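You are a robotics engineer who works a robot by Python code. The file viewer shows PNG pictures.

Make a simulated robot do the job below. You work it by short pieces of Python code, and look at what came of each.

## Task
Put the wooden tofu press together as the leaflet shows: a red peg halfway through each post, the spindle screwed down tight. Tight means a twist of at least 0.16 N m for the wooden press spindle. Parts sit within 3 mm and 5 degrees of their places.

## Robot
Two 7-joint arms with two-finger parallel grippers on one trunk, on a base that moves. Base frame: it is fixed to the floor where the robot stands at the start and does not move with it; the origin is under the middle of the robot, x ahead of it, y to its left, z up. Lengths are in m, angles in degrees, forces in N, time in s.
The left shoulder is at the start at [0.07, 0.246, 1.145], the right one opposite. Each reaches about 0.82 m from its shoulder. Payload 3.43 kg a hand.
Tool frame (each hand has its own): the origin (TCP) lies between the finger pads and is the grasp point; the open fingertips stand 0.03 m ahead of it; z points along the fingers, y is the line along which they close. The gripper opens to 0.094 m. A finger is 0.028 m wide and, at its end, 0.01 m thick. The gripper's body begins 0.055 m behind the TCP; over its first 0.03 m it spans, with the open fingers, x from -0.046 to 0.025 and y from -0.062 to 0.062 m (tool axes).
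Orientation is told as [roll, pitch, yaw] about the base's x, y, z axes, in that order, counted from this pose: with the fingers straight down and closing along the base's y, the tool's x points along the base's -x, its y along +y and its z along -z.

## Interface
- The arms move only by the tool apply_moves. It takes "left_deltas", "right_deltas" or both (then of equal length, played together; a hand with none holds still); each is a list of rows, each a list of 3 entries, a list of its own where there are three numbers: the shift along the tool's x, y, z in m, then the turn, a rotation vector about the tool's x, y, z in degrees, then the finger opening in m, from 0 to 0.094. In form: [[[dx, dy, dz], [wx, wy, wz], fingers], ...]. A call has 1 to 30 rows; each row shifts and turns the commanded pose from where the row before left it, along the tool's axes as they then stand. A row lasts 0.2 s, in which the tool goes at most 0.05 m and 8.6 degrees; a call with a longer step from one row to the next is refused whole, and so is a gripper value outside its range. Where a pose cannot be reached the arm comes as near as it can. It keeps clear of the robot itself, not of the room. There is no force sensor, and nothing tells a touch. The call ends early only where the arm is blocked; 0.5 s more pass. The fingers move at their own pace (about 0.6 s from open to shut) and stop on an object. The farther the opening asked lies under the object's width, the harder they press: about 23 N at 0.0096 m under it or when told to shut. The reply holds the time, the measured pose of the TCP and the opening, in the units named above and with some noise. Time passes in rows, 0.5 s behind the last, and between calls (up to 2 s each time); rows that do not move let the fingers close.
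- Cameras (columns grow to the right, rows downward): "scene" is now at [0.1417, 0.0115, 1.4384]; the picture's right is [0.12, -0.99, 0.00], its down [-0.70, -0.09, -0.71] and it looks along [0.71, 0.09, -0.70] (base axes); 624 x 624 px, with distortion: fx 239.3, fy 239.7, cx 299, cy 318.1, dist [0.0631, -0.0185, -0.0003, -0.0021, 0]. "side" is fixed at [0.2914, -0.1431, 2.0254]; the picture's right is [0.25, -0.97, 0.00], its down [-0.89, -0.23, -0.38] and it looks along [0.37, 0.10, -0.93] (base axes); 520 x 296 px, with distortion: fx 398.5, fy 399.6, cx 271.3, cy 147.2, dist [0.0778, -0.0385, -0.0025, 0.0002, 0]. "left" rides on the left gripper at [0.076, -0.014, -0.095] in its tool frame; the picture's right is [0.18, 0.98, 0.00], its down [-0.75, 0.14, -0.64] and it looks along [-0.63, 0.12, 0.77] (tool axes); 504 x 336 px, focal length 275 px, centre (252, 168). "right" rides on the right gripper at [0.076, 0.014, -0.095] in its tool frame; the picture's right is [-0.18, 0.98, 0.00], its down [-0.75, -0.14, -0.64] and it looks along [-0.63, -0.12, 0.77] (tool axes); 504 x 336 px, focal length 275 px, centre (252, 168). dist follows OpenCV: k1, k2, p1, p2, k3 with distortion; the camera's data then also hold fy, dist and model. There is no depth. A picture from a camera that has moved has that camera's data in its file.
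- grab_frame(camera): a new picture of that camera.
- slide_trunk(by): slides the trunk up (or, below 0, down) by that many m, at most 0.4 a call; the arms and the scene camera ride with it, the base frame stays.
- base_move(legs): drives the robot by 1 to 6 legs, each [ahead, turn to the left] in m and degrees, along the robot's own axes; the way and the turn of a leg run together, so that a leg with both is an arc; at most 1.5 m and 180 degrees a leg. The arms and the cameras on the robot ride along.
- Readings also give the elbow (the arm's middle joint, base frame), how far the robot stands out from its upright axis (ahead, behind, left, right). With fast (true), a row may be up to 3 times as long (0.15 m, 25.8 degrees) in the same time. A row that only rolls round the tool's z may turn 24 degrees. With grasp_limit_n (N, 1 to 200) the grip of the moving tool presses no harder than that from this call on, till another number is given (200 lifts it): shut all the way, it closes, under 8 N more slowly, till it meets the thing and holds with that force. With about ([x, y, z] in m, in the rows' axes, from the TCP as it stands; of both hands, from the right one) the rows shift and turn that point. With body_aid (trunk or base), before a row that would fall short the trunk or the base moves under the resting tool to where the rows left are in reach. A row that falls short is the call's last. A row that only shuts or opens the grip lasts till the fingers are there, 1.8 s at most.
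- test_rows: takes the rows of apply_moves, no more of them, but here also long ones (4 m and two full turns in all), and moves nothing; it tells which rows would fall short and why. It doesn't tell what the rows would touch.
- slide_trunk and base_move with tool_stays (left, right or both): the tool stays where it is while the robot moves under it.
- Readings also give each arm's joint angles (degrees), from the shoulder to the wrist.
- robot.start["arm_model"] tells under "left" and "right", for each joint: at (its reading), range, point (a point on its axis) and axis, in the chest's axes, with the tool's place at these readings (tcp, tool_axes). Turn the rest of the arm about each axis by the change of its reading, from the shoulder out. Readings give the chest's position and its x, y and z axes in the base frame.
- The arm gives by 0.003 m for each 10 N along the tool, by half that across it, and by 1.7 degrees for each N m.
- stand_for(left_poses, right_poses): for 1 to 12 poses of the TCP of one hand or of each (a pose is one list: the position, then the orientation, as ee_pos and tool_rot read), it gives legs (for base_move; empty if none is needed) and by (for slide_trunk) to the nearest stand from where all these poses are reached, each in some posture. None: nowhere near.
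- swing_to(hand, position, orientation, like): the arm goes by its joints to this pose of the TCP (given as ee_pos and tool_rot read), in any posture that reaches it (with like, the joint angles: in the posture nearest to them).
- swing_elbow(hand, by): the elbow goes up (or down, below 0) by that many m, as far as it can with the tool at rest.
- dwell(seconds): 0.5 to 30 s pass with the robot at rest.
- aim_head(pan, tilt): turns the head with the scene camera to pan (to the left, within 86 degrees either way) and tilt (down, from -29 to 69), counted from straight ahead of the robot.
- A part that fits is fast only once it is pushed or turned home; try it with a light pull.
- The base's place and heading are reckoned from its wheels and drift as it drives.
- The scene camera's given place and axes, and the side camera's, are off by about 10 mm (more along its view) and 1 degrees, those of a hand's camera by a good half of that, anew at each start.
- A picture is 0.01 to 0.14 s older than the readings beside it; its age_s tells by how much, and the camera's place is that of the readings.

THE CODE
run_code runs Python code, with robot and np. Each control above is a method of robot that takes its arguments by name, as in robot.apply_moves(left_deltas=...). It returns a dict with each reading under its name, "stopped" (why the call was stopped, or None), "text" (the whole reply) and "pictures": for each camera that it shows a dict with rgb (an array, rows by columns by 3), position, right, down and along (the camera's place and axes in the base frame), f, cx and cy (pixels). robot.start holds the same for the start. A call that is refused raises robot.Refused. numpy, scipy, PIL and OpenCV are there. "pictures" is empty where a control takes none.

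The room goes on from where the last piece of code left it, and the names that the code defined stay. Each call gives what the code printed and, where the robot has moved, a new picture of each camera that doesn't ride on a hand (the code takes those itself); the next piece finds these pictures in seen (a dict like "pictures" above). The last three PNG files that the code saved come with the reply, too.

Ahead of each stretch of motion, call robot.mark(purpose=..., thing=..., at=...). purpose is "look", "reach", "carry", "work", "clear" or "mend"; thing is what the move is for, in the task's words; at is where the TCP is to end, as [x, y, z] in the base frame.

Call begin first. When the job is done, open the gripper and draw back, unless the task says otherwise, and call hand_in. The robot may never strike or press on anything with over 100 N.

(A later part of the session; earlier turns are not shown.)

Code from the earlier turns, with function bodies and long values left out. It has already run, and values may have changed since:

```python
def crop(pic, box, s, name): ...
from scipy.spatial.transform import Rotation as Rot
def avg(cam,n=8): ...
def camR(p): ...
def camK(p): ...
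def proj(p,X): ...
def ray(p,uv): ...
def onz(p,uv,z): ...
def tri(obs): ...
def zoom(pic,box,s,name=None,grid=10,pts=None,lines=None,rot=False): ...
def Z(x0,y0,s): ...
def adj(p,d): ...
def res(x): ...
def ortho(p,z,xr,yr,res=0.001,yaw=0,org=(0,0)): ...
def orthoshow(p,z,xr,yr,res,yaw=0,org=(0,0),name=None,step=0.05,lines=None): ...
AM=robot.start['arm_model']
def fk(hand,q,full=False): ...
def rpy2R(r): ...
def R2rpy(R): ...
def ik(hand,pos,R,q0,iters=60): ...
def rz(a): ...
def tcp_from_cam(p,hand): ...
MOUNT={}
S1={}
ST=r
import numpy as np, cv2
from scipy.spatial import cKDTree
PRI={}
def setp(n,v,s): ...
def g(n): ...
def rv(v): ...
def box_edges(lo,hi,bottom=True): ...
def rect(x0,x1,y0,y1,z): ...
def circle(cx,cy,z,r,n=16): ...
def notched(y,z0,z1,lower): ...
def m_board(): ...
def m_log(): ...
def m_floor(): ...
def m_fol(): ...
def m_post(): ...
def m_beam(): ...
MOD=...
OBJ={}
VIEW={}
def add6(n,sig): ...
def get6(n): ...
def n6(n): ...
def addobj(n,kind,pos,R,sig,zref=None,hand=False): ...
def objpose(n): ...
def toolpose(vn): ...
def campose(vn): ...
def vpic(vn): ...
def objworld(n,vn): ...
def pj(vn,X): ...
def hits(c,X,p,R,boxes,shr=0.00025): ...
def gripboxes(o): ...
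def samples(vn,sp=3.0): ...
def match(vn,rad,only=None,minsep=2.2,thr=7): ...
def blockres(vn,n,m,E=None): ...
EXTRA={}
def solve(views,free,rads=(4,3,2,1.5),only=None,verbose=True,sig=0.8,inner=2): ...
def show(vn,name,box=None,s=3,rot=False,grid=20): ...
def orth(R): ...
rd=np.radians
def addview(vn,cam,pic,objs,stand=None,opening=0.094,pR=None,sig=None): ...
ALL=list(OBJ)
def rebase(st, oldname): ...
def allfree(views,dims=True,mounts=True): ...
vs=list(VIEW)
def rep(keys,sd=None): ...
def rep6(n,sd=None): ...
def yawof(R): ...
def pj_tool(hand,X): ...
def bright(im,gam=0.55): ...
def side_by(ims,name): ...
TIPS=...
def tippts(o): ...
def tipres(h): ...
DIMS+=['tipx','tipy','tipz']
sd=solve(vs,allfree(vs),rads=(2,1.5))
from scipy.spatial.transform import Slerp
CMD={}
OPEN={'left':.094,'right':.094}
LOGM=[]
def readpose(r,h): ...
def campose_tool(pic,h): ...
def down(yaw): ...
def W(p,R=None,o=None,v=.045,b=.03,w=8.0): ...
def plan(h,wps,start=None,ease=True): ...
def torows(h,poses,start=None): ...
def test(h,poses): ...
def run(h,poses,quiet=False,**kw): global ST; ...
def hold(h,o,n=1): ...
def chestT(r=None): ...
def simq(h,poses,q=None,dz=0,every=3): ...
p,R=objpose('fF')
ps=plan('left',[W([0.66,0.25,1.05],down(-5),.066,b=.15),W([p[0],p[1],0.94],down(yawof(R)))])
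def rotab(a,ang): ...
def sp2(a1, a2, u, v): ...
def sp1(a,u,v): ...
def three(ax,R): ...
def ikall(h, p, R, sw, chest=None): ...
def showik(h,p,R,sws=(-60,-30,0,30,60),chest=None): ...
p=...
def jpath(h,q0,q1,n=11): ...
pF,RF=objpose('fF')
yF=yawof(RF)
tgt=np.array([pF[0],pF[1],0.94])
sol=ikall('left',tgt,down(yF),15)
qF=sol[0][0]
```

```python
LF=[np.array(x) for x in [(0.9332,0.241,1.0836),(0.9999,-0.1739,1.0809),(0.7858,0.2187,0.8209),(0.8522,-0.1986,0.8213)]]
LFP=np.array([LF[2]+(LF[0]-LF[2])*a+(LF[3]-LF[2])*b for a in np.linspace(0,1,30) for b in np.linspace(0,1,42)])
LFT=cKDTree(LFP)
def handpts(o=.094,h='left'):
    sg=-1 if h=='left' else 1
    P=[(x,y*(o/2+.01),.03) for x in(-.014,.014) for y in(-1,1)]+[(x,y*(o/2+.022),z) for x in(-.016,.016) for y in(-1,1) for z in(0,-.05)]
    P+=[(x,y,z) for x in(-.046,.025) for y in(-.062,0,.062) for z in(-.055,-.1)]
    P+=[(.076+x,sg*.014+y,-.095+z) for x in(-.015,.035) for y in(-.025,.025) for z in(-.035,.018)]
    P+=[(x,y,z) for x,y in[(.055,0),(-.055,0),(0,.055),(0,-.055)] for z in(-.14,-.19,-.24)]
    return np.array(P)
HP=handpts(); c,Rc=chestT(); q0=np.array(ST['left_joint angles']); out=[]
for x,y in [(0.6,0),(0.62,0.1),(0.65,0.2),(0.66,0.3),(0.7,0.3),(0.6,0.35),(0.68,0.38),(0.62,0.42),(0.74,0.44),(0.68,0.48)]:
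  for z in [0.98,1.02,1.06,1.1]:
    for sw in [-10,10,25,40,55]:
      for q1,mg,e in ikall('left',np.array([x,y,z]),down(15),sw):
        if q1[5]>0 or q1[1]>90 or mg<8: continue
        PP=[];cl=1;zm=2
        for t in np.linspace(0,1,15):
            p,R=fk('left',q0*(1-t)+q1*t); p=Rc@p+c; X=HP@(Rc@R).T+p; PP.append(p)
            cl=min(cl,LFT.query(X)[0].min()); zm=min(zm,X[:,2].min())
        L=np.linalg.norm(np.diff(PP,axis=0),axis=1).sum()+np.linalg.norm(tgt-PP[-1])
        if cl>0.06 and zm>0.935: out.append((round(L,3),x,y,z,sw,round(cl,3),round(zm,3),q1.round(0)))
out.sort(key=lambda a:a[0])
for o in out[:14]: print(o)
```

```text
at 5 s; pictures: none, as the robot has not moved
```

```python
out=[]
for x,y in [(0.58,-0.06),(0.6,0),(0.62,0.1),(0.65,0.2),(0.66,0.3),(0.7,0.3),(0.6,0.35),(0.68,0.38),(0.62,0.42),(0.74,0.44),(0.68,0.48),(0.6,0.5),(0.7,0.55),(0.6,0.6),(0.8,0.53)]:
  for z in [0.98,1.02,1.06,1.1,1.15,1.2]:
    for sw in [-30,-10,10,25,40,55,70]:
      for q1,mg,e in ikall('left',np.array([x,y,z]),down(15),sw):
        if q1[5]>0 or q1[1]>90 or mg<5: continue
        PP=[];cl=1;zm=2
        for t in np.linspace(0,1,15):
            p,R=fk('left',q0*(1-t)+q1*t); p=Rc@p+c; X=HP@(Rc@R).T+p; PP.append(p)
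            cl=min(cl,LFT.query(X)[0].min()); zm=min(zm,X[:,2].min())
        L=np.linalg.norm(np.diff(PP,axis=0),axis=1).sum()+np.linalg.norm(tgt-PP[-1])
        out.append((round(cl,3),round(L,3),x,y,z,sw,round(zm,3),q1.round(0)))
out.sort(key=lambda a:-a[0])
for o in out[:14]: print(o)
print('present branch')
showik('left',*CMD['left'],sws=(-90,-80,-70,-60,-50))
showik('left',[0.62,-0.04,0.98],down(13),sws=(-70,-50,-30,-15,0))
showik('left',[0.66,0.15,0.98],down(13),sws=(-70,-50,-30,-15,0,15,30))
showik('left',[0.70,0.3,0.96],down(13),sws=(-70,-50,-30,-15,0,15,30))
showik('left',tgt,down(25),sws=(-90,-70,-50,-30,-15,0,15,30))
```

```text
(np.float64(0.241), np.float64(1.274), 0.58, -0.06, 0.98, -30, np.float64(0.948), array([164.,  27.,  17., 134., -30., -53., 109.]))
(np.float64(0.148), np.float64(1.138), 0.6, 0.35, 0.98, 70, np.float64(0.705), array([110.,   3., -89., 131., 102., -90., -54.]))
(np.float64(0.136), np.float64(1.178), 0.6, 0.35, 1.02, 70, np.float64(0.711), array([112.,   1., -96., 129.,  98., -96., -50.]))
(np.float64(0.122), np.float64(1.228), 0.6, 0.35, 1.06, 70, np.float64(0.714), array([ 114.,   -0., -102.,  127.,   95., -102.,  -46.]))
(np.float64(0.112), np.float64(1.081), 0.6, 0.35, 0.98, 55, np.float64(0.731), array([125.,   3., -86., 131.,  87., -75., -55.]))
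(np.float64(0.11), np.float64(1.151), 0.62, 0.42, 0.98, 70, np.float64(0.691), array([111.,  17., -91., 117., 102., -91., -55.]))
(np.float64(0.105), np.float64(1.286), 0.6, 0.35, 1.1, 70, np.float64(0.718), array([ 116.,   -1., -107.,  124.,   93., -108.,  -42.]))
(np.float64(0.104), np.float64(1.109), 0.66, 0.3, 0.98, 70, np.float64(0.709), array([110.,  -7., -84., 126., 102., -91., -39.]))
(np.float64(0.099), np.float64(0.973), 0.65, 0.2, 0.98, 40, np.float64(0.803), array([143., -17., -59., 135.,  71., -61., -24.]))
(np.float64(0.099), np.float64(1.145), 0.66, 0.3, 1.02, 70, np.float64(0.717), array([113.,  -8., -90., 125.,  99., -96., -36.]))
(np.float64(0.099), np.float64(1.19), 0.62, 0.42, 1.02, 70, np.float64(0.698), array([113.,  16., -96., 115.,  99., -97., -51.]))
(np.float64(0.096), np.float64(1.12), 0.6, 0.35, 1.02, 55, np.float64(0.738), array([127.,   0., -91., 129.,  83., -81., -50.]))
(np.float64(0.09), np.float64(1.191), 0.66, 0.3, 1.06, 70, np.float64(0.723), array([ 115.,   -9.,  -95.,  123.,   96., -102.,  -32.]))
(np.float64(0.086), np.float64(1.238), 0.62, 0.42, 1.06, 70, np.float64(0.706), array([ 115.,   15., -102.,  113.,   97., -102.,  -47.]))
present branch
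   sw -90 [ 114.   66.   96.  127.  -15. -134.  115.] m 17 elbow [0.61 0.27 1.21]
   sw -90 [ 114.   66.   96.  127.   66.  134. -165.] m 7 elbow [0.61 0.27 1.21]
   sw -90 [ -66.  114.  -84.  127.  -15. -134.  115.] m 0 elbow [0.61 0.27 1.21]
   sw -90 [ -66.  114.  -84.  127.   66.  134. -165.] m 0 elbow [0.61 0.27 1.21]
   sw -80 [ 137.   65.   72.  127.  -18. -122.  103.] m 17 elbow [0.59 0.29 1.25]
   sw -80 [ 137.   65.   72.  127.   78.  122. -161.] m 11 elbow [0.59 0.29 1.25]
   sw -80 [ -43.  115. -108.  127.  -18. -122.  103.] m 17 elbow [0.59 0.29 1.25]
   sw -80 [ -43.  115. -108.  127.   78.  122. -161.] m 11 elbow [0.59 0.29 1.25]
   sw -70 [ 155.   61.   52.  127.  -18. -112.   93.] m 15 elbow [0.57 0.29 1.29]
   sw -70 [ 155.   61.   52.  127.   89.  112. -160.] m 12 elbow [0.57 0.29 1.29]
   sw -70 [ -25.  119. -128.  127.  -18. -112.   93.] m 17 elbow [0.57 0.29 1.29]
   sw -70 [ -25.  119. -128.  127.   89.  112. -160.] m 12 elbow [0.57 0.29 1.29]
   sw -60 [ 168.   54.   38.  127.  -17. -102.   83.] m 2 elbow [0.54 0.29 1.32]
   sw -60 [ 168.   54.   38.  127.   99.  102. -161.] m 2 elbow [0.54 0.29 1.32]
   sw -60 [ -12.  126. -142.  127.  -17. -102.   83.] m 5 elbow [0.54 0.29 1.32]
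   sw -60 [ -12.  126. -142.  127.   99.  102. -161.] m 5 elbow [0.54 0.29 1.32]
   sw -70 [142.  64.  40. 130. -49. -90. 130.] m 14 elbow [0.59 0.29 1.25]
   sw -70 [ 142.   64.   40.  130.   78.   90. -103.] m 14 elbow [0.59 0.29 1.25]
   sw -70 [ -38.  116. -140.  130.  -49.  -90.  130.] m 7 elbow [0.59 0.29 1.25]
   sw -70 [ -38.  116. -140.  130.   78.   90. -103.] m 7 elbow [0.59 0.29 1.25]
   sw -50 [158.  47.  20. 130. -42. -70. 116.] m 12 elbow [0.56 0.25 1.33]
   sw -50 [ 158.   47.   20.  130.   99.   70. -103.] m 12 elbow [0.56 0.25 1.33]
   sw -30 [164.  28.  10. 130. -29. -54.  98.] m 6 elbow [0.52 0.2  1.39]
   sw -30 [ 164.   28.   10.  130.  122.   54. -110.] m 6 elbow [0.52 0.2  1.39]
   sw -15 [166.  14.   5. 130. -12. -46.  80.] m 4 elbow [0.48 0.14 1.41]
   sw -15 [ 166.   14.    5.  130.  144.   46. -124.] m 4 elbow [0.48 0.14 1.41]
   sw 0 [167.   0.  -0. 130.  11. -43.  59.] m 3 elbow [0.44 0.09 1.42]
   sw -70 [ 45. 120. 130. 134. -49. -90.  95.] m 10 elbow [0.45 0.4  1.25]
   sw -70 [  45.  120.  130.  134.   78.   90. -138.] m 10 elbow [0.45 0.4  1.25]
   sw -50 [ 23. 134. 143. 134. -43. -70.  81.] m 4 elbow [0.44 0.35 1.33]
   sw -50 [  23.  134.  143.  134.   98.   70. -138.] m 4 elbow [0.44 0.35 1.33]
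   sw 15 [163.  -5. -40. 134.  36. -45.   2.] m 7 elbow [0.44 0.07 1.42]
   sw 30 [153. -16. -46. 134.  58. -53. -11.] m 7 elbow [0.45 0.01 1.39]
   sw 30 [ 153.  -16.  -46.  134. -150.   53.  141.] m 7 elbow [0.45 0.01 1.39]
   sw -70 [ 59. 128. 107. 118. -51. -89.  66.] m 19 elbow [0.4  0.42 1.23]
   sw -70 [  59.  128.  107.  118.   77.   89. -167.] m 5 elbow [0.4  0.42 1.23]
   sw -50 [ 34. 135. 118. 118. -43. -70.  53.] m 12 elbow [0.41 0.38 1.31]
   sw -50 [  34.  135.  118.  118.   98.   70. -166.] m 6 elbow [0.41 0.38 1.31]
   sw -30 [ 13. 144. 123. 118. -29. -55.  36.] m 3 elbow [0.44 0.32 1.36]
   sw 0 [167.  21. -58. 118.  11. -44.  -0.] m 3 elbow [0.49 0.2  1.4 ]
   sw 15 [155.  14. -60. 118.  36. -47. -18.] m 15 elbow [0.52 0.15 1.39]
   sw 30 [143.   8. -64. 118.  58. -55. -31.] m 26 elbow [0.55 0.09 1.36]
   sw 30 [ 143.    8.  -64.  118. -151.   55.  120.] m 13 elbow [0.55 0.09 1.36]
   sw -90 [  96.  103.   84.   49.  -56. -108.   40.] m 44 elbow [0.5  0.4  1.14]
   sw -90 [ 96. 103.  84.  49.  55. 108. 152.] m 20 elbow [0.5  0.4  1.14]
   sw -70 [ 58. 104. 103.  49. -42. -97.  35.] m 43 elbow [0.5  0.4  1.17]
   sw -70 [ 58. 104. 103.  49.  78.  97. 155.] m 17 elbow [0.5  0.4  1.17]
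   sw -50 [ 26. 107. 115.  49. -27. -88.  27.] m 32 elbow [0.51 0.38 1.2 ]
   sw -50 [ 26. 107. 115.  49. 101.  88. 155.] m 17 elbow [0.51 0.38 1.2 ]
   sw -30 [  2. 111. 120.  49.  -9. -82.  19.] m 27 elbow [0.53 0.36 1.23]
   sw -30 [  2. 111. 120.  49. 124.  82. 152.] m 20 elbow [0.53 0.36 1.23]
   sw -15 [167.  65. -60.  49.   6. -79.  12.] m 3 elbow [0.55 0.35 1.24]
   sw -15 [167.  65. -60.  49. 141.  79. 147.] m 3 elbow [0.55 0.35 1.24]
   sw -15 [-13. 115. 120.  49.   6. -79.  12.] m 27 elbow [0.55 0.35 1.24]
   sw -15 [-13. 115. 120.  49. 141.  79. 147.] m 23 elbow [0.55 0.35 1.24]
   sw 0 [154.  62. -61.  49.  22. -78.   5.] m 16 elbow [0.57 0.33 1.24]
   sw 0 [154.  62. -61.  49. 158.  78. 141.] m 6 elbow [0.57 0.33 1.24]
   sw 0 [-26. 118. 119.  49.  22. -78.   5.] m 28 elbow [0.57 0.33 1.24]
   sw 0 [-26. 118. 119.  49. 158.  78. 141.] m 6 elbow [0.57 0.33 1.24]
   sw 15 [142.  59. -64.  49.  39. -79.  -1.] m 28 elbow [0.58 0.31 1.24]
   sw 15 [-38. 121. 116.  49.  39. -79.  -1.] m 26 elbow [0.58 0.31 1.24]
   sw 30 [131.  56. -68.  49.  56. -82.  -5.] m 39 elbow [0.6  0.29 1.23]
   sw 30 [-49. 124. 112.  49.  56. -82.  -5.] m 17 elbow [0.6  0.29 1.23]
at 5 s; pictures: none, as the robot has not moved
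```

```python
def testw(h,pts,o=0.06):
    poses=[(np.array(p,float),R if np.ndim(R) else down(R),o) for p,R in pts]
    r=robot.test_rows(**{h+'_deltas':torows(h,poses)}); print(r['text']); return r
fF=[0.802,0.537]; fN=[0.476,0.461]; pl=[0.671,-0.058]; pl2=[0.615,-0.071]
A=[([0.63,0.0,0.96],40),([0.70,0.3,0.94],130),(fF+[0.93],205),(fF+[0.857],205),(fF+[0.91],205),([0.70,0.25,0.92],150),(pl+[0.92],103),(pl+[0.885],103),(pl+[0.92],103),([0.6,0.25,0.93],103),(fN+[0.91],103),(fN+[0.857],103),(fN+[0.91],103),([0.6,0.25,0.92],103),(pl2+[0.92],103),(pl2+[0.885],103)]
r=testw('left',A); print(r.keys())
B=[([0.63,0.0,0.96],20),([0.70,0.3,0.94],60),(fF+[0.93],25)]
testw('left',B)
C=[([0.63,0.0,0.96],40),([0.6,0.25,0.93],103),(fN+[0.91],103),(fN+[0.857],103)]
testw('left',C)
D_=[([0.63,0.0,0.96],40),([0.70,0.3,0.94],103),([0.88,0.386,0.93],103),([0.88,0.386,0.866],103),([0.88,0.386,0.92],103),([0.7,0.25,0.93],103),([0.70,-0.05,0.92],103),([0.70,-0.05,0.89],103),([0.7,0.25,0.93],103),([0.8,0.388,0.93],103),([0.7,0.25,0.94],60),([0.657,-0.125,0.95],13),([0.657,-0.125,0.91],13)]
testw('left',D_);
```

```text
left hand would fall short: row 11, 12, 13, 14, 15 (row 11: joint 2, 4 at its end (1 is at the shoulder); short by 0.207 m and 0.0 degrees; another posture of the arm reaches the last pose; with body_aid the robot looks for a place from which the rows are in reach)
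dict_keys(['stopped', 'text', 'left hand would fall short', 'pictures'])
left hand would fall short: row 3 (row 3: joint 7 at its end (1 is at the shoulder); short by 0.083 m and 11.0 degrees; another posture of the arm reaches the last pose; with body_aid the robot looks for a place from which the rows are in reach)
left hand would fall short: row 3, 4 (row 3: joint 2, 4 at its end (1 is at the shoulder); short by 0.208 m and 0.0 degrees; another posture of the arm reaches the last pose; with body_aid the robot looks for a place from which the rows are in reach)
every row is in reach
at 5 s; pictures: scene, side
```

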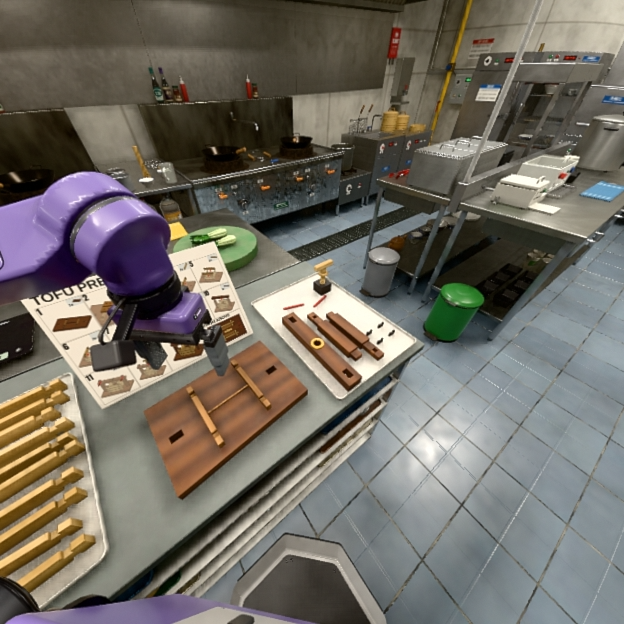

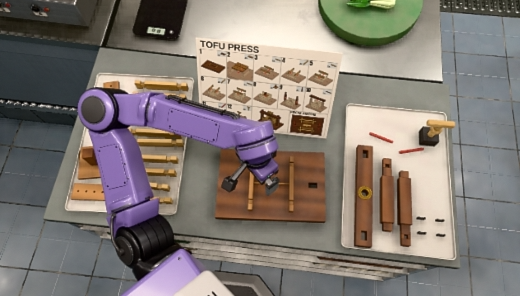

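```python
import io,contextlib
def tw(h,pts,o=0.06,dz=0):
    poses=[(np.array(p,float)-[0,0,dz],R if np.ndim(R) else down(R),o) for p,R in pts]
    r=robot.test_rows(**{h+'_deltas':torows(h,poses)}); return r['text'][:175]
for dz in [0,0.05,0.11]:
    print(dz,tw('left',[([0.63,0.0,0.96],40),([0.7,0.3,0.95],103),([0.62,0.48,0.95],103),([0.55,0.48,0.95],103),([0.51,0.47,0.93],103),(fN+[0.91],103),(fN+[0.857],103)],dz=dz))
    print(dz,tw('left',[([0.63,0.0,0.96],40),([0.63,0.2,0.93],103),([0.57,0.3,0.92],103),([0.52,0.38,0.92],103),(fN+[0.91],103),(fN+[0.857],103)],dz=dz))
for dz in [0,0.11]:
    c,Rc=chestT(); print(dz); showik('left',fN+[0.9],down(103),sws=(-60,-45,-30,-15,0,15,30),chest=(c+[0,0,dz],Rc))
for n in range(7):
    p,R=objpose('log%d'%n); print(n,tw('left',[([0.63,0.0,0.96],40),([0.7,0.25,0.95],103),([p[0],p[1],0.93],103),([p[0],p[1],0.866],103)])[:100])
```

```text
0 left hand would fall short: row 4, 5, 6, 7 (row 4: joint 2 at its end (1 is at the shoulder); short by 0.063 m and 0.0 degrees; another posture of the arm reaches the last pos
0 left hand would fall short: row 3, 4, 5, 6 (row 3: joint 2, 4 at its end (1 is at the shoulder); short by 0.018 m and 0.0 degrees; another posture of the arm reaches the last 
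0.05 every row is in reach
0.05 left hand would fall short: row 4, 5 (row 4: joint 2 at its end (1 is at the shoulder); short by 0.063 m and 0.0 degrees; another posture of the arm reaches the last pose; wit
0.11 every row is in reach
0.11 every row is in reach
0
   sw 30 [ 156.   36. -101.  125.   66.  -43.    1.] m 14 elbow [0.54 0.25 1.35]
   sw 30 [ 156.   36. -101.  125. -136.   43.  158.] m 14 elbow [0.54 0.25 1.35]
   sw 30 [-24. 144.  79. 125.  66. -43.   1.] m 3 elbow [0.54 0.25 1.35]
   sw 30 [ -24.  144.   79.  125. -136.   43.  158.] m 3 elbow [0.54 0.25 1.35]
0.11
   sw -30 [ 51. 144.  57. 117. -67. -32. 100.] m 3 elbow [0.32 0.4  1.38]
   sw -30 [ 51. 144.  57. 117.  97.  32. -96.] m 3 elbow [0.32 0.4  1.38]
   sw -15 [ 36. 137.  60. 117. -48. -19.  83.] m 10 elbow [0.38 0.39 1.41]
   sw -15 [  36.  137.   60.  117.  122.   19. -106.] m 10 elbow [0.38 0.39 1.41]
   sw 0 [ 18. 131.  66. 117.   3. -13.  36.] m 16 elbow [0.44 0.37 1.41]
   sw 15 [ -2. 127.  76. 117.  58. -19.  -7.] m 20 elbow [0.5  0.35 1.41]
   sw 15 [  -2.  127.   76.  117. -132.   19.  163.] m 9 elbow [0.5  0.35 1.41]
   sw 30 [155.  55. -92. 117.  83. -32. -18.] m 15 elbow [0.56 0.32 1.38]
   sw 30 [ 155.   55.  -92.  117. -113.   32.  146.] m 15 elbow [0.56 0.32 1.38]
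   sw 30 [-25. 125.  88. 117.  83. -32. -18.] m 22 elbow [0.56 0.32 1.38]
   sw 30 [ -25.  125.   88.  117. -113.   32.  146.] m 22 elbow [0.56 0.32 1.38]
0 left hand would fall short: row 3, 4 (row 3: joint 2, 4 at its end (1 is at the shoulder); short by 
1 left hand would fall short: row 3, 4 (row 3: joint 2 at its end (1 is at the shoulder); short by 0.0
2 left hand would fall short: row 3 (row 3: joint 2 at its end (1 is at the shoulder); short by 0.018 
3 every row is in reach
4 every row is in reach
5 every row is in reach
6 every row is in reach
at 5 s; pictures: scene, side
```

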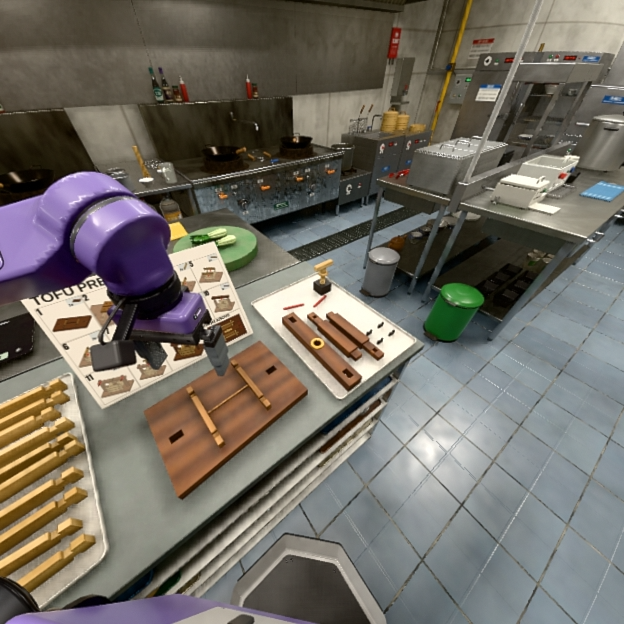

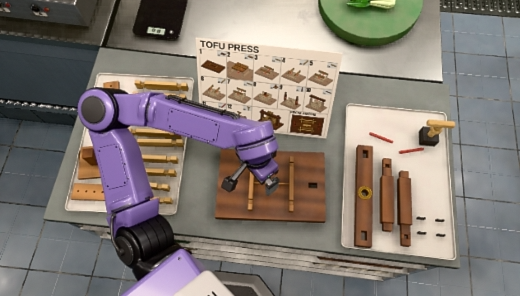

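```python
for dz in [0.07,0.09,0.11]:
    print(dz,'fF',tw('left',A[:8],dz=dz)[:120])
    print(dz,'fN',tw('left',[([0.63,0.0,0.94],80),([0.62,0.25,0.93],103),([0.52,0.38,0.92],103),(fN+[0.91],103),(fN+[0.857],103),(fN+[0.91],103),([0.6,0.25,0.92],103),(pl2+[0.92],103)],dz=dz)[:120])
    for n in [0,1,2,9]:
        p,R=objpose('log%d'%n); print('  ',n,tw('left',[([0.63,0.0,0.99],60),([0.66,0.2,0.96],103),([p[0],p[1],0.92],103),([p[0],p[1],0.866],103),([p[0],p[1],0.92],103),([0.66,0.2,0.98],103),([0.6,-0.07,1.01],103)],dz=dz)[:110])
    print('  fol',tw('left',[([0.63,0.0,1.0],60),([0.66,0.2,0.98],103),([0.573,0.485,0.96],110),([0.573,0.485,0.91],110),([0.573,0.485,0.96],110),([0.66,0.2,1.04],103),([0.645,-0.065,1.06],103)],dz=dz)[:110])
```

```text
0.07 fF every row is in reach
0.07 fN every row is in reach
   0 left hand would fall short: row 3, 4, 5, 6 (row 3: joint 2, 4 at its end (1 is at the shoulder); short by 0.08
   1 every row is in reach
   2 every row is in reach
   9 every row is in reach
  fol left hand would fall short: row 6 (row 6: joint 2 at its end (1 is at the shoulder); short by 0.248 m and 6.0 
0.09 fF every row is in reach
0.09 fN every row is in reach
   0 left hand would fall short: row 3, 5, 6 (row 3: joint 2, 4 at its end (1 is at the shoulder); short by 0.068 m
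   1 every row is in reach
   2 every row is in reach
   9 every row is in reach
  fol every row is in reach
0.11 fF every row is in reach
0.11 fN every row is in reach
   0 left hand would fall short: row 3, 5 (row 3: joint 2, 4 at its end (1 is at the shoulder); short by 0.023 m an
   1 every row is in reach
   2 every row is in reach
   9 every row is in reach
  fol every row is in reach
at 5 s; pictures: scene, side
```

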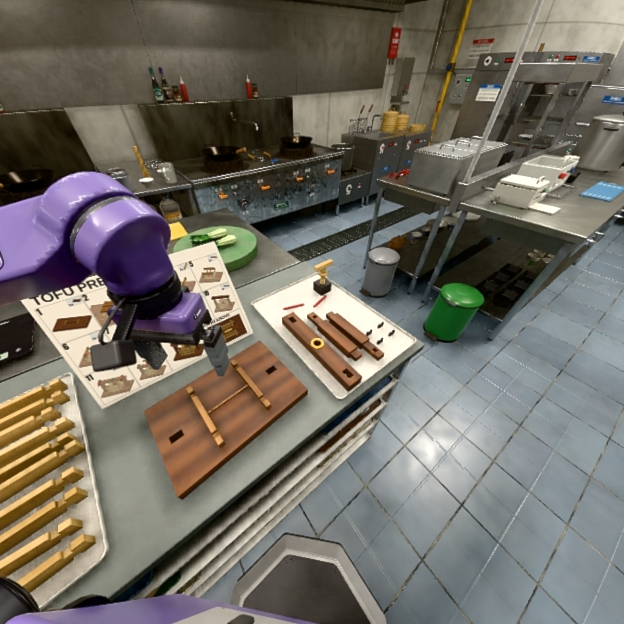

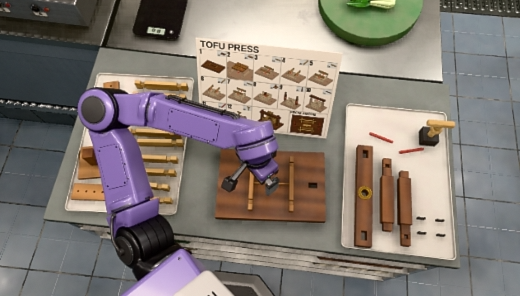

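```python
pN,RN=objpose('fN'); yN=yawof(RN)
robot.mark(purpose='reach',thing='floor board',at=[float(pN[0]),float(pN[1]),0.945])
r=robot.aim_head(pan=52,tilt=56)
r=robot.slide_trunk(by=0.08); ST=r; print(r['text'])
CMD['left']=(CMD['left'][0]+[0,0,0.08],CMD['left'][1]); CMD['right']=(CMD['right'][0]+[0,0,0.08],CMD['right'][1])
ps=plan('left',[W([0.63,0.06,1.02],down(35),.06,b=.1),W([0.59,0.29,0.955],down(85),b=.1),W([pN[0],pN[1],0.945],down(yN))])
test('left',ps);
```

```text
clock: 8.2
left_ee_pos: [0.5824, -0.0436, 1.1984]
left_tool_rot: [0.0, 0.1, -35.2]
left_opening: 0.094
left_joint angles: [141.6, 64.1, 66.6, 126.6, 80.6, 119.3, -160.8]
left_elbow: [0.5862, 0.2853, 1.3359]
right_ee_pos: [0.2187, -0.7094, 1.2255]
right_tool_rot: [0.0, 0.0, -35.2]
right_opening: 0.0941
right_joint angles: [159.3, 11.8, -37.2, 82.2, 29.6, -88.5, -13.6]
right_elbow: [0.1309, -0.3914, 1.4764]
trunk travel left (down, up): [-0.805, 0.035]
robot x, y, heading: [0.16, -0.0169, -35.2]
stands out: [0.496, 0.272, 0.566, 0.594]
chest position: [0.1607, -0.0172, 1.2253]
chest axes: [[0.8168, -0.5769, -0.0004], [0.5769, 0.8168, 0.0001], [0.0003, -0.0003, 1.0]]
head pan, tilt: [51.9, 56.1]
21 rows: left hand would fall short: row 18, 19, 20, 21 (row 18: joint 2 at its end (1 is at the shoulder); short by 0.043 m and 4.0 degrees; another posture of the arm reaches the last pose; with body_aid the robot looks for a place from which the rows are in reach)
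at 8 s; pictures: scene, side
```

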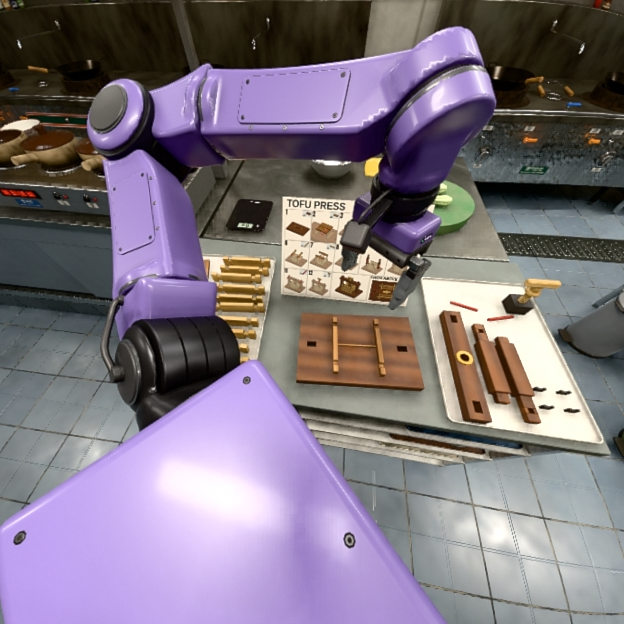

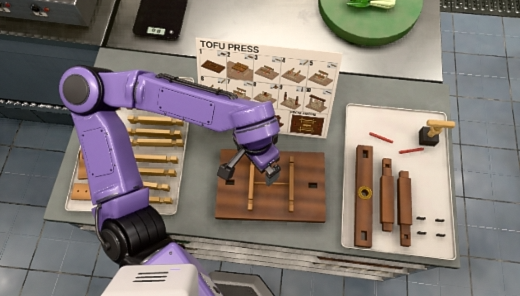

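```python
def tq(h,poses):
    rows=torows(h,poses)
    if len(rows)>30:
        k=int(np.ceil(len(poses)/30)); rows=torows(h,poses[::-1][::k][::-1])
    return robot.test_rows(**{h+'_deltas':rows})['text'][:150]
for zm,zh,via in [(0.94,0.92,(0.59,0.29)),(0.93,0.91,(0.58,0.29)),(0.92,0.905,(0.58,0.28)),(0.95,0.93,(0.64,0.36)),(0.95,0.92,(0.62,0.33)),(0.93,0.92,(0.62,0.33))]:
    ps=plan('left',[W([0.64,0.04,0.99],down(35),.06,b=.1),W([*via,zm],down(85),b=.1),W([pN[0],pN[1],zh],down(yN))])
    print(zm,zh,via,len(ps),tq('left',ps))
p,R=objpose('fol'); a=g('la'); k=g('lk')
print('fol plate in fN frame',[(RN.T@(p+R@[x*a,y*a,0]-pN)).round(3) for x in(-1,1) for y in(-1,1)],'block',RN.T@(p-pN))
```

```text
0.94 0.92 (0.59, 0.29) 21 every row is in reach
0.93 0.91 (0.58, 0.29) 21 every row is in reach
0.92 0.905 (0.58, 0.28) 21 every row is in reach
0.95 0.93 (0.64, 0.36) 21 every row is in reach
0.95 0.92 (0.62, 0.33) 21 every row is in reach
0.93 0.92 (0.62, 0.33) 21 every row is in reach
fol plate in fN frame [array([-0.058, -0.053,  0.   ]), array([ 0.046, -0.04 ,  0.   ]), array([-0.044, -0.157,  0.   ]), array([ 0.06 , -0.144,  0.   ])] block [ 0.0011 -0.0984  0.    ]
at 8 s; pictures: scene, side
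```

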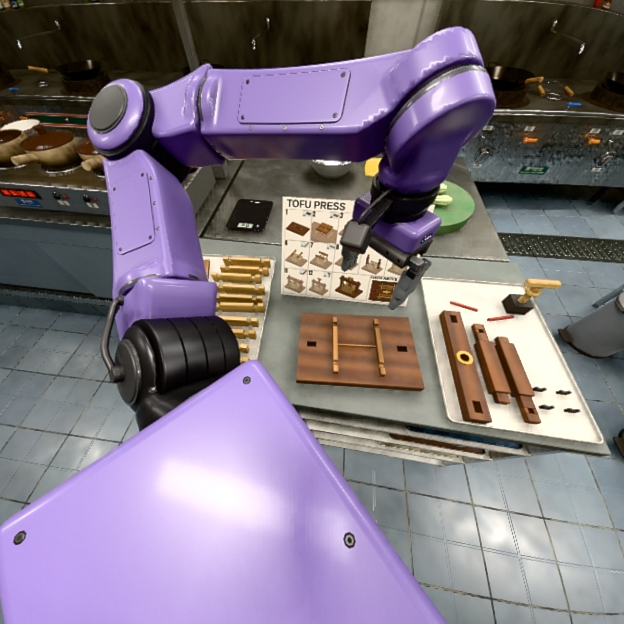

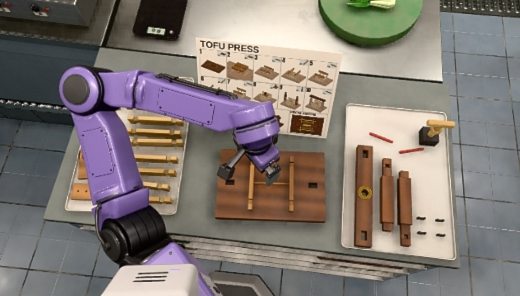

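```python
WORLD=list(ALL)
def boxsurf(lo,hi,st=0.008):
    ax=[np.linspace(lo[k],hi[k],max(2,int(np.ceil((hi[k]-lo[k])/st))+1)) for k in range(3)]
    G=np.stack(np.meshgrid(*ax,indexing='ij'),-1).reshape(-1,3)
    return G[((G==np.array(lo))|(G==np.array(hi))).any(1)]
def handcloud(h,o):
    sg=-1 if h=='left' else 1; B=[]
    for e in(-1,1):
        for lo,hi in [((-.014,o/2,.008),(.014,o/2+.010,.03)),((-.014,o/2,-.055),(.014,o/2+.019,.008))]:
            X=boxsurf(lo,hi,.005); X[:,1]*=e; B.append(X)
    B+=[boxsurf((-.046,-.062,-.11),(.025,.062,-.055),.012),boxsurf((.062,sg*.014-.026,-.135),(.115,sg*.014+.026,-.075),.012),boxsurf((-.05,-.05,-.24),(.05,.05,-.11),.02)]
    return np.vstack(B)
def sdist(X,n):
    p,R=objpose(n); Y=(X-p)@R; d=np.full(len(X),9.)
    for lo,hi in MOD[OBJ[n]['kind']][0]()[1]:
        q=np.maximum(np.array(lo)-Y,Y-np.array(hi)); d=np.minimum(d,np.linalg.norm(np.maximum(q,0),axis=1)+np.minimum(q.max(1),0))
    return d
def clear(h,poses,skip=(),held=None,lim=0.02):
    res={}; pp,RR=CMD[h]; oo=OPEN[h]; Hc=None
    if held:
        hp,hR=objpose(held); Hc=np.vstack([boxsurf(lo,hi) for lo,hi in MOD[OBJ[held]['kind']][0]()[1]])@hR.T+hp
    for i,(p,R,o) in enumerate(poses):
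        for t in (.5,1):
            q=pp+(p-pp)*t; Q=RR@rv(Rot.from_matrix(RR.T@R).as_rotvec()*t)
            for nm,Cl in [('hand',handcloud(h,o)),('load',Hc)]:
                if Cl is None: continue
                X=Cl@Q.T+q
                dd={n:sdist(X,n).min() for n in WORLD if n not in skip and np.linalg.norm(objpose(n)[0]-q)<0.4}
                dd['leaflet']=LFT.query(X)[0].min(); dd['tray']=X[:,2].min()-g('ztray')
                for n,d in dd.items():
                    if d<res.get((nm,n),(lim,))[0]: res[(nm,n)]=(d,i)
        pp,RR=p,R
    print('clearance mm:',{'%s/%s'%k:(round(float(d)*1000,1),i) for k,(d,i) in res.items()})
NV=[0]
def snap(h,extra=(),n=5,objs=None):
    pic,_=avg(h,n); NV[0]+=1; vn='%s_%d'%(h[0],NV[0])
    p1,R1=readpose(ST,h); p2,R2=campose_tool(pic,h)
    addview(vn,h,pic,list(objs or WORLD)+list(extra),opening=ST[h+'_opening'],pR=((p1+p2)/2,R2),sig=[.0007]*3+[rd(.04)]*3)
    VIEW[vn]['cmd']=CMD[h]; VIEW[vn]['p1']=p1; VIEW[vn]['p2']=p2
    print(vn,'reading-cmd',((p1-CMD[h][0])*1000).round(1),'cam-cmd',((p2-CMD[h][0])*1000).round(1),np.degrees(Rot.from_matrix(R2@CMD[h][1].T).as_rotvec()).round(2))
    return vn
ps=plan('left',[W([0.64,0.04,0.99],down(35),.06,b=.1),W([0.58,0.28,0.94],down(88),b=.1),W([pN[0],pN[1],0.92],down(yN))])
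clear('left',ps,lim=0.04); print(tq('left',ps))
robot.mark(purpose='reach',thing='floor board',at=[float(pN[0]),float(pN[1]),0.92])
run('left',ps); v=snap('left'); show(v,'a.png')
```

```text
clearance mm: {'hand/log0': (38.8, 19), 'hand/log1': (37.2, 20), 'hand/log2': (38.9, 19), 'hand/fol': (31.0, 20)}
every row is in reach
t 13.4 left [0.4782 0.4606 0.9197] err mm [ 1.6  0.1 -0.3] deg [-0.24  0.15 -0.04] open 0.0602 q [33.5, 146.7, 65.7, 121.7, 122.4, 27.8, -112.2] chest z 1.2255 
l_1 reading-cmd [ 1.6  0.1 -0.3] cam-cmd [0.  0.  0.3] [-0.24  0.1  -0.07]
at 13 s; pictures: scene, side, a.png
```

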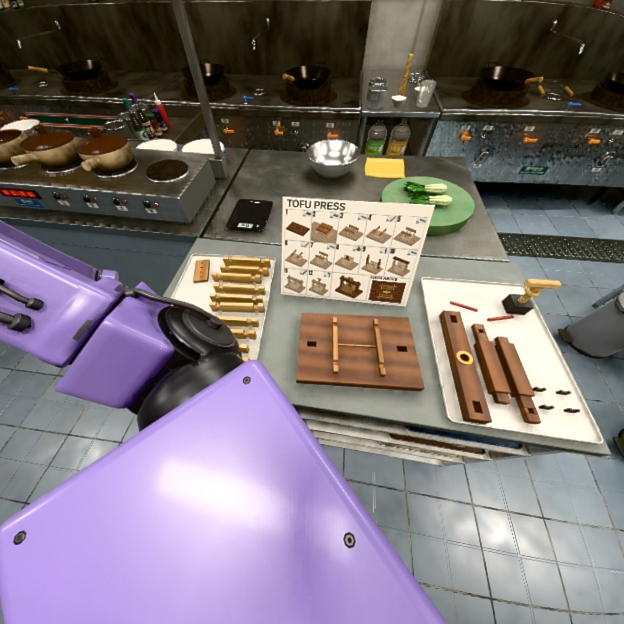

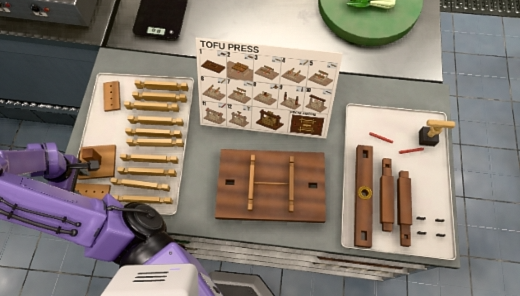

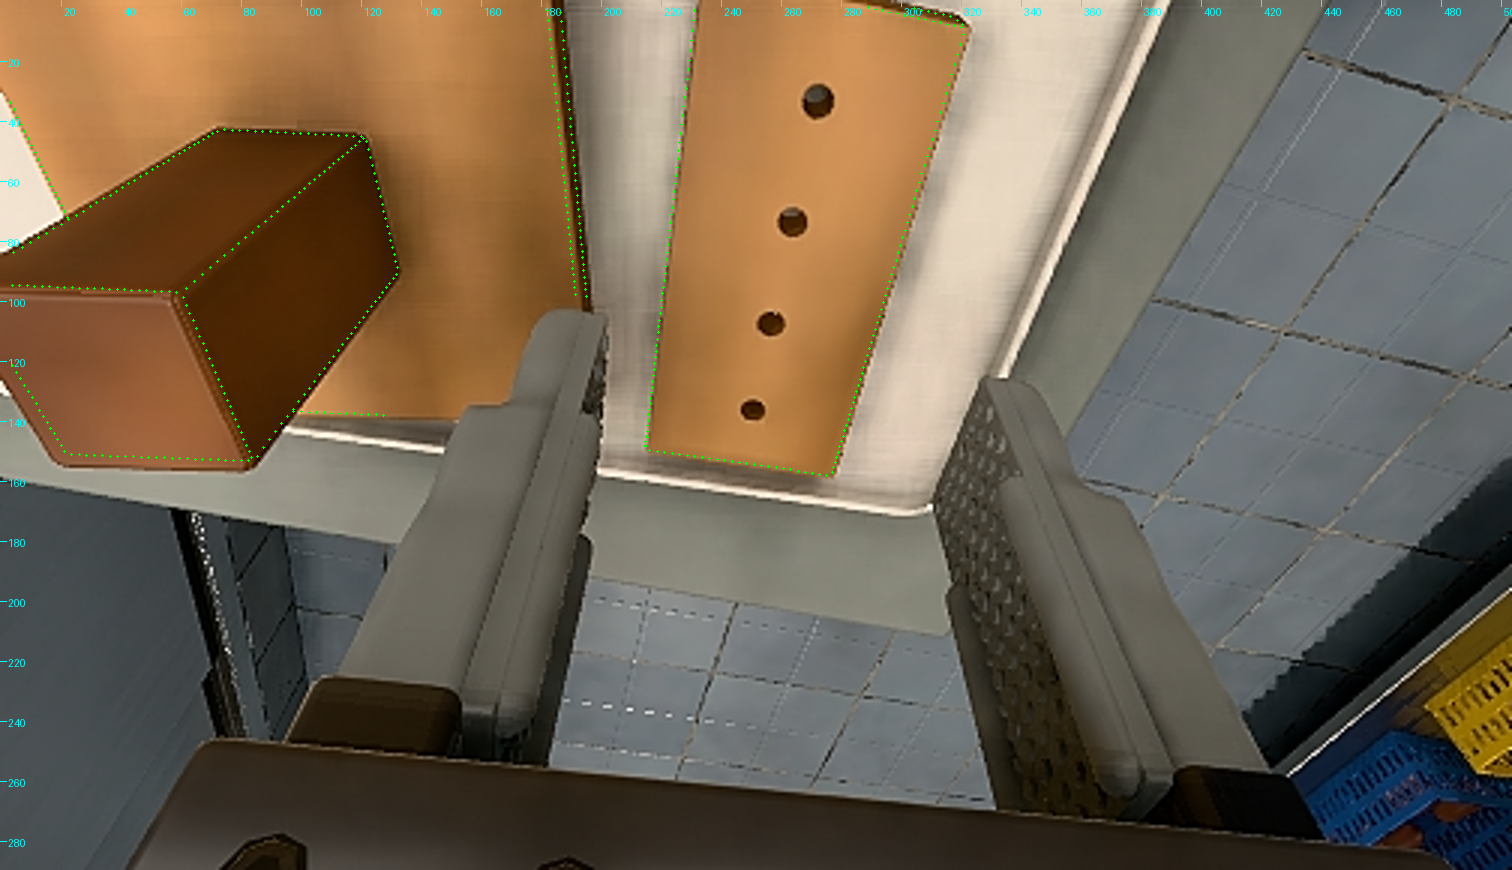

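```python
im=bright(VIEW[v]['pic']['rgb'],0.8)
side_by([zoom(im,(160,92,220,172),12,pts=pj_tool('left',tippts(.0602))),zoom(im,(300,115,360,195),12,pts=pj_tool('left',tippts(.0602)))],'a.png')
print(pj_tool('left',tippts(.0602)))
pic,_=avg('scene',6); addview('scene2','scene',pic,ALL,sig=[.001]*3+[rd(.1)]*3)
VIEW['scene2']['mask'][290:,:245]=True
vs=list(VIEW)
solve([v,'scene2'],n6(v)+n6('scene2')+n6('fol')+n6('fN')+['lh','lk'],rads=(5,3))
sd=solve(vs,allfree(vs),rads=(3,2,1.5))
rep(DIMS,sd)
for n in ['Mleft','Mscene',v,'scene2']: rep6(n,sd)
for n in ['board','fN','fF','fol']: p,R=objpose(n); print(n,p,round(yawof(R),2))
show(v,'b.png')
```

```text
[[202.1145 104.8844]
 [198.898  150.9004]
 [326.8405 124.8298]
 [309.6937 166.4287]]
{'l_1': (405, 0.18), 'scene2': (723, 0.11)}
{'scene0': (787, 0.12), 'side0': (857, 0.12), 'left0': (916, 0.15), 'right0': (319, 0.12), 'scene1': (1214, 0.09), 'left1': (598, 0.09), 'l_1': (389, 0.15), 'scene2': (700, 0.09)}
ba 109.96±0.19; bb 165.24±0.26; bt 25.40±0.26; mv 128.09±0.22; ma 8.63±0.10; mb 13.60±0.12; s 61.19±0.10; logw 6.16±0.03; logL 86.72±0.15; sh 17.74±0.19; nt 7.91±0.12; nb 6.68±0.10; nd 9.27±0.12; nch 2.49±0.34; rw 1.88±0.58; rh 5.52±1.66; logH 35.43±0.13; fa 53.43±0.15; fb 25.08±0.08; ft 10.89±0.30; la 52.57±0.19; lt 12.85±0.37; lk 14.29±0.06; lh 83.88±0.34; pw 17.57±0.09; pt 14.38±0.16; pL 143.22±0.38; ptw 12.93±0.09; ptt 8.01±0.20; ptt1 8.09±0.13; pl0 23.74±0.30; pl1 61.29±0.31; phx 36.41±0.28; phr 5.95±0.15; pch 0.60±0.33; ea 157.73±0.26; eb 23.68±0.09; et 29.25±0.24; ema 8.56±0.12; emb 13.65±0.15; enh 1.00±1.00; enR 21.00±2.00; enr 9.00±2.00; ztray 823.35±1.20; tipx 13.56±0.14; tipy 0.47±0.33; tipz 29.96±0.30
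Mleft [ 0.98 -4.65  8.19] [-0.28 -0.3   0.36] [0.53 0.21 0.84 0.04 0.05 0.07]
Mscene [-0.79  2.47 33.83] [ 0.02 -1.33  0.11] [0.67 0.8  0.83 0.05 0.05 0.05]
l_1 [ 0.14  0.1  -0.83] [ 0.02 -0.01  0.  ] [0.61 0.61 0.5  0.04 0.04 0.04]
scene2 [-0.96 -0.54 -0.25] [ 0.02 -0.02  0.01] [0.67 0.63 0.49 0.04 0.05 0.03]
board [ 0.6431 -0.0658  0.8487] 13.42
fN [0.4766 0.4597 0.8233] 102.91
fF [0.8014 0.5358 0.8233] 25.04
fol [0.5716 0.4822 0.8233] 20.57
at 13 s; pictures: a.png, b.png
```

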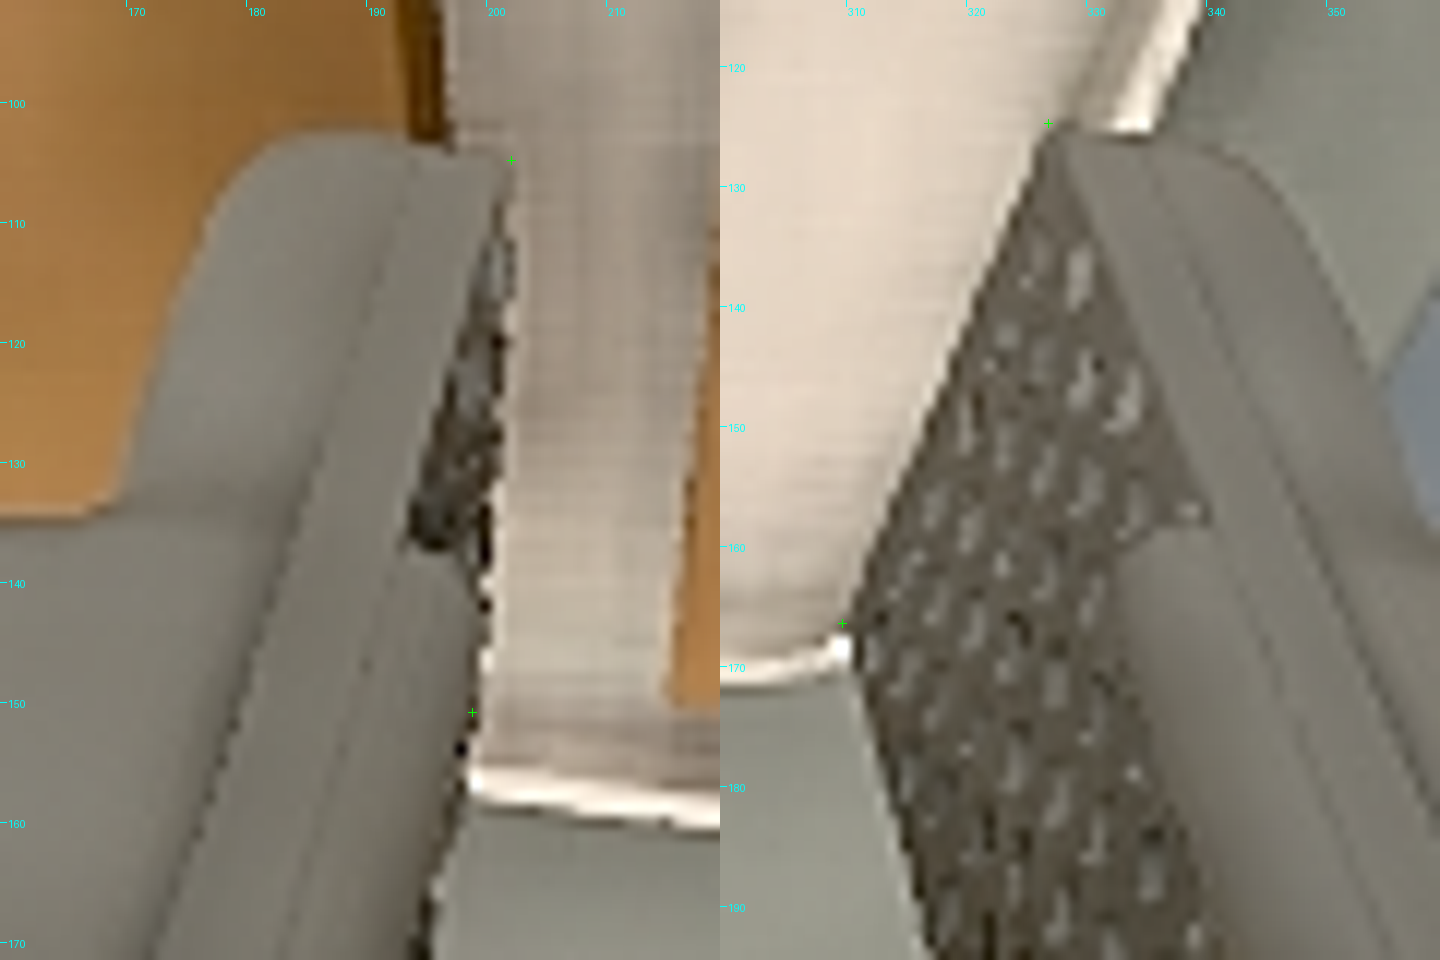

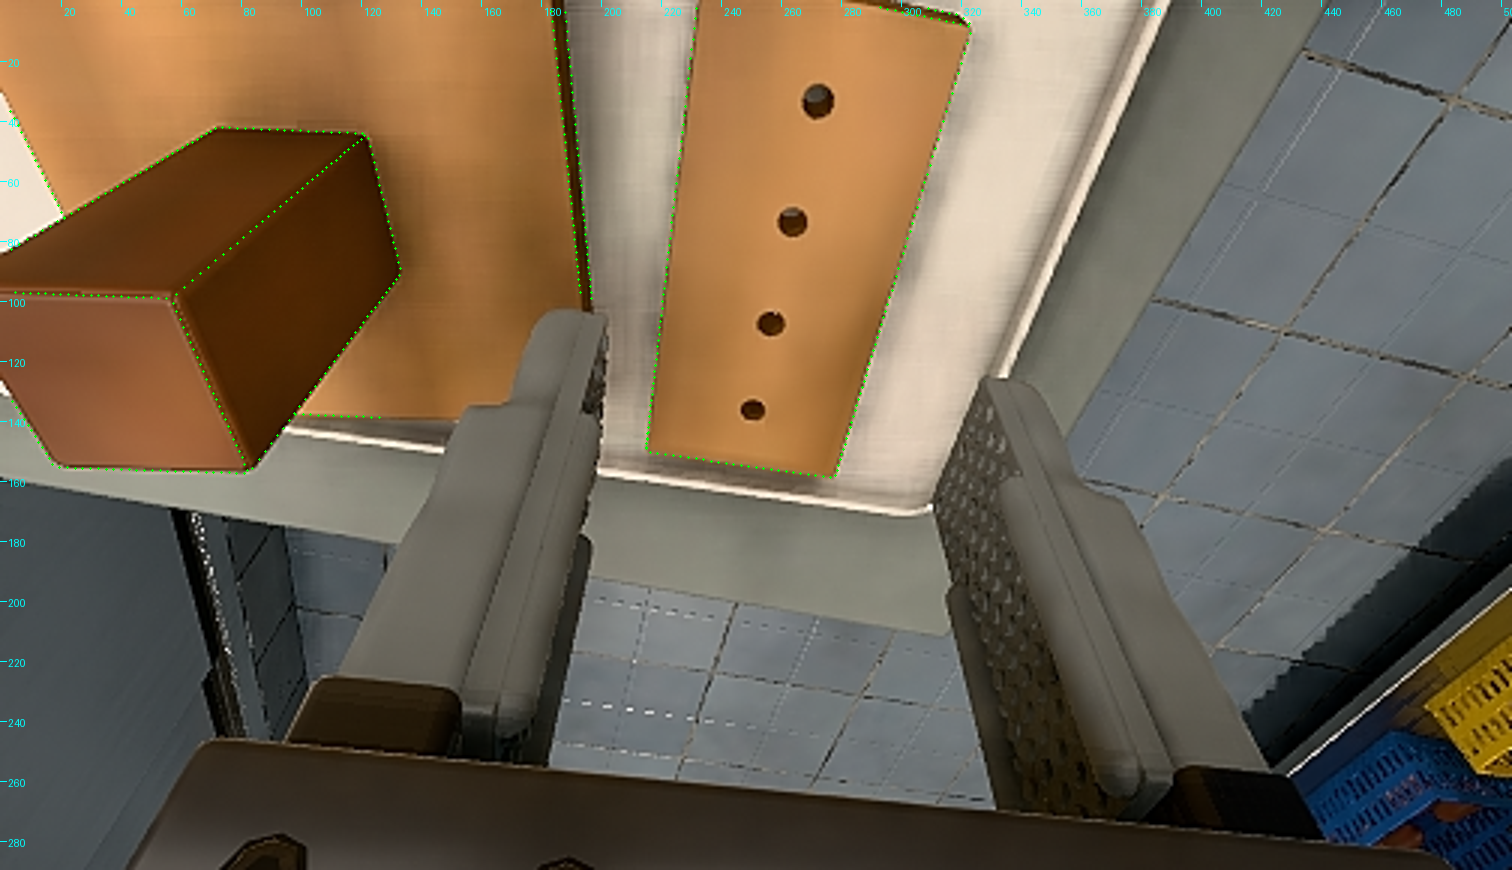

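```python
TIPS['left'].append((.0602,[(202.1,104.7),(199.4,151.0),(326.9,125.0),(309.9,166.5)]))
def offs(vn):
    p,R=toolpose(vn); c,Rc=VIEW[vn]['cmd']; return p-c,R@Rc.T
def cmdfor(vn,p,R):
    dp,dR=offs(vn); return np.array(p)-dp,dR.T@R
print(offs(v)[0]*1000)
pN,RN=objpose('fN'); yN=yawof(RN)
gp,gR=cmdfor(v,pN+[0,0,0.0342],down(yN))
ps=plan('left',[W(gp+[0,0,0.02],gR,v=.025,b=0),W(gp,v=.01)])
clear('left',ps,lim=0.012); print(tq('left',ps))
robot.mark(purpose='reach',thing='floor board',at=[float(x) for x in gp])
run('left',ps+[(gp,gR,0.06),(gp,gR,0.04)])
v2=snap('left'); solve([v2],n6(v2),rads=(3,2,1.5)); rep6(v2); print(offs(v2)[0]*1000); show(v2,'a.png')
```

```text
[ 0.9445  0.1858 -0.8539]
clearance mm: {'hand/fN': (4.0, 4), 'hand/fol': (3.7, 3), 'hand/tray': (4.9, 4)}
every row is in reach
t 15.5 left [0.4764 0.4603 0.8574] err mm [ 0.8  0.8 -1. ] deg [ 0.04 -0.16 -0.17] open 0.0487 q [36.4, 135.0, 59.3, 116.8, 119.7, 17.5, -103.1] chest z 1.2255 
l_2 reading-cmd [ 0.8  0.8 -1. ] cam-cmd [ 0.7  0.6 -0.1] [-0.1  -0.16 -0.04]
{'l_2': (343, 0.2)}
l_2 [ 0.13 -0.48 -0.48] [ 0.02  0.05 -0.02] 
[ 0.8853  0.2076 -1.0169]
at 16 s; pictures: scene, side, a.png
```

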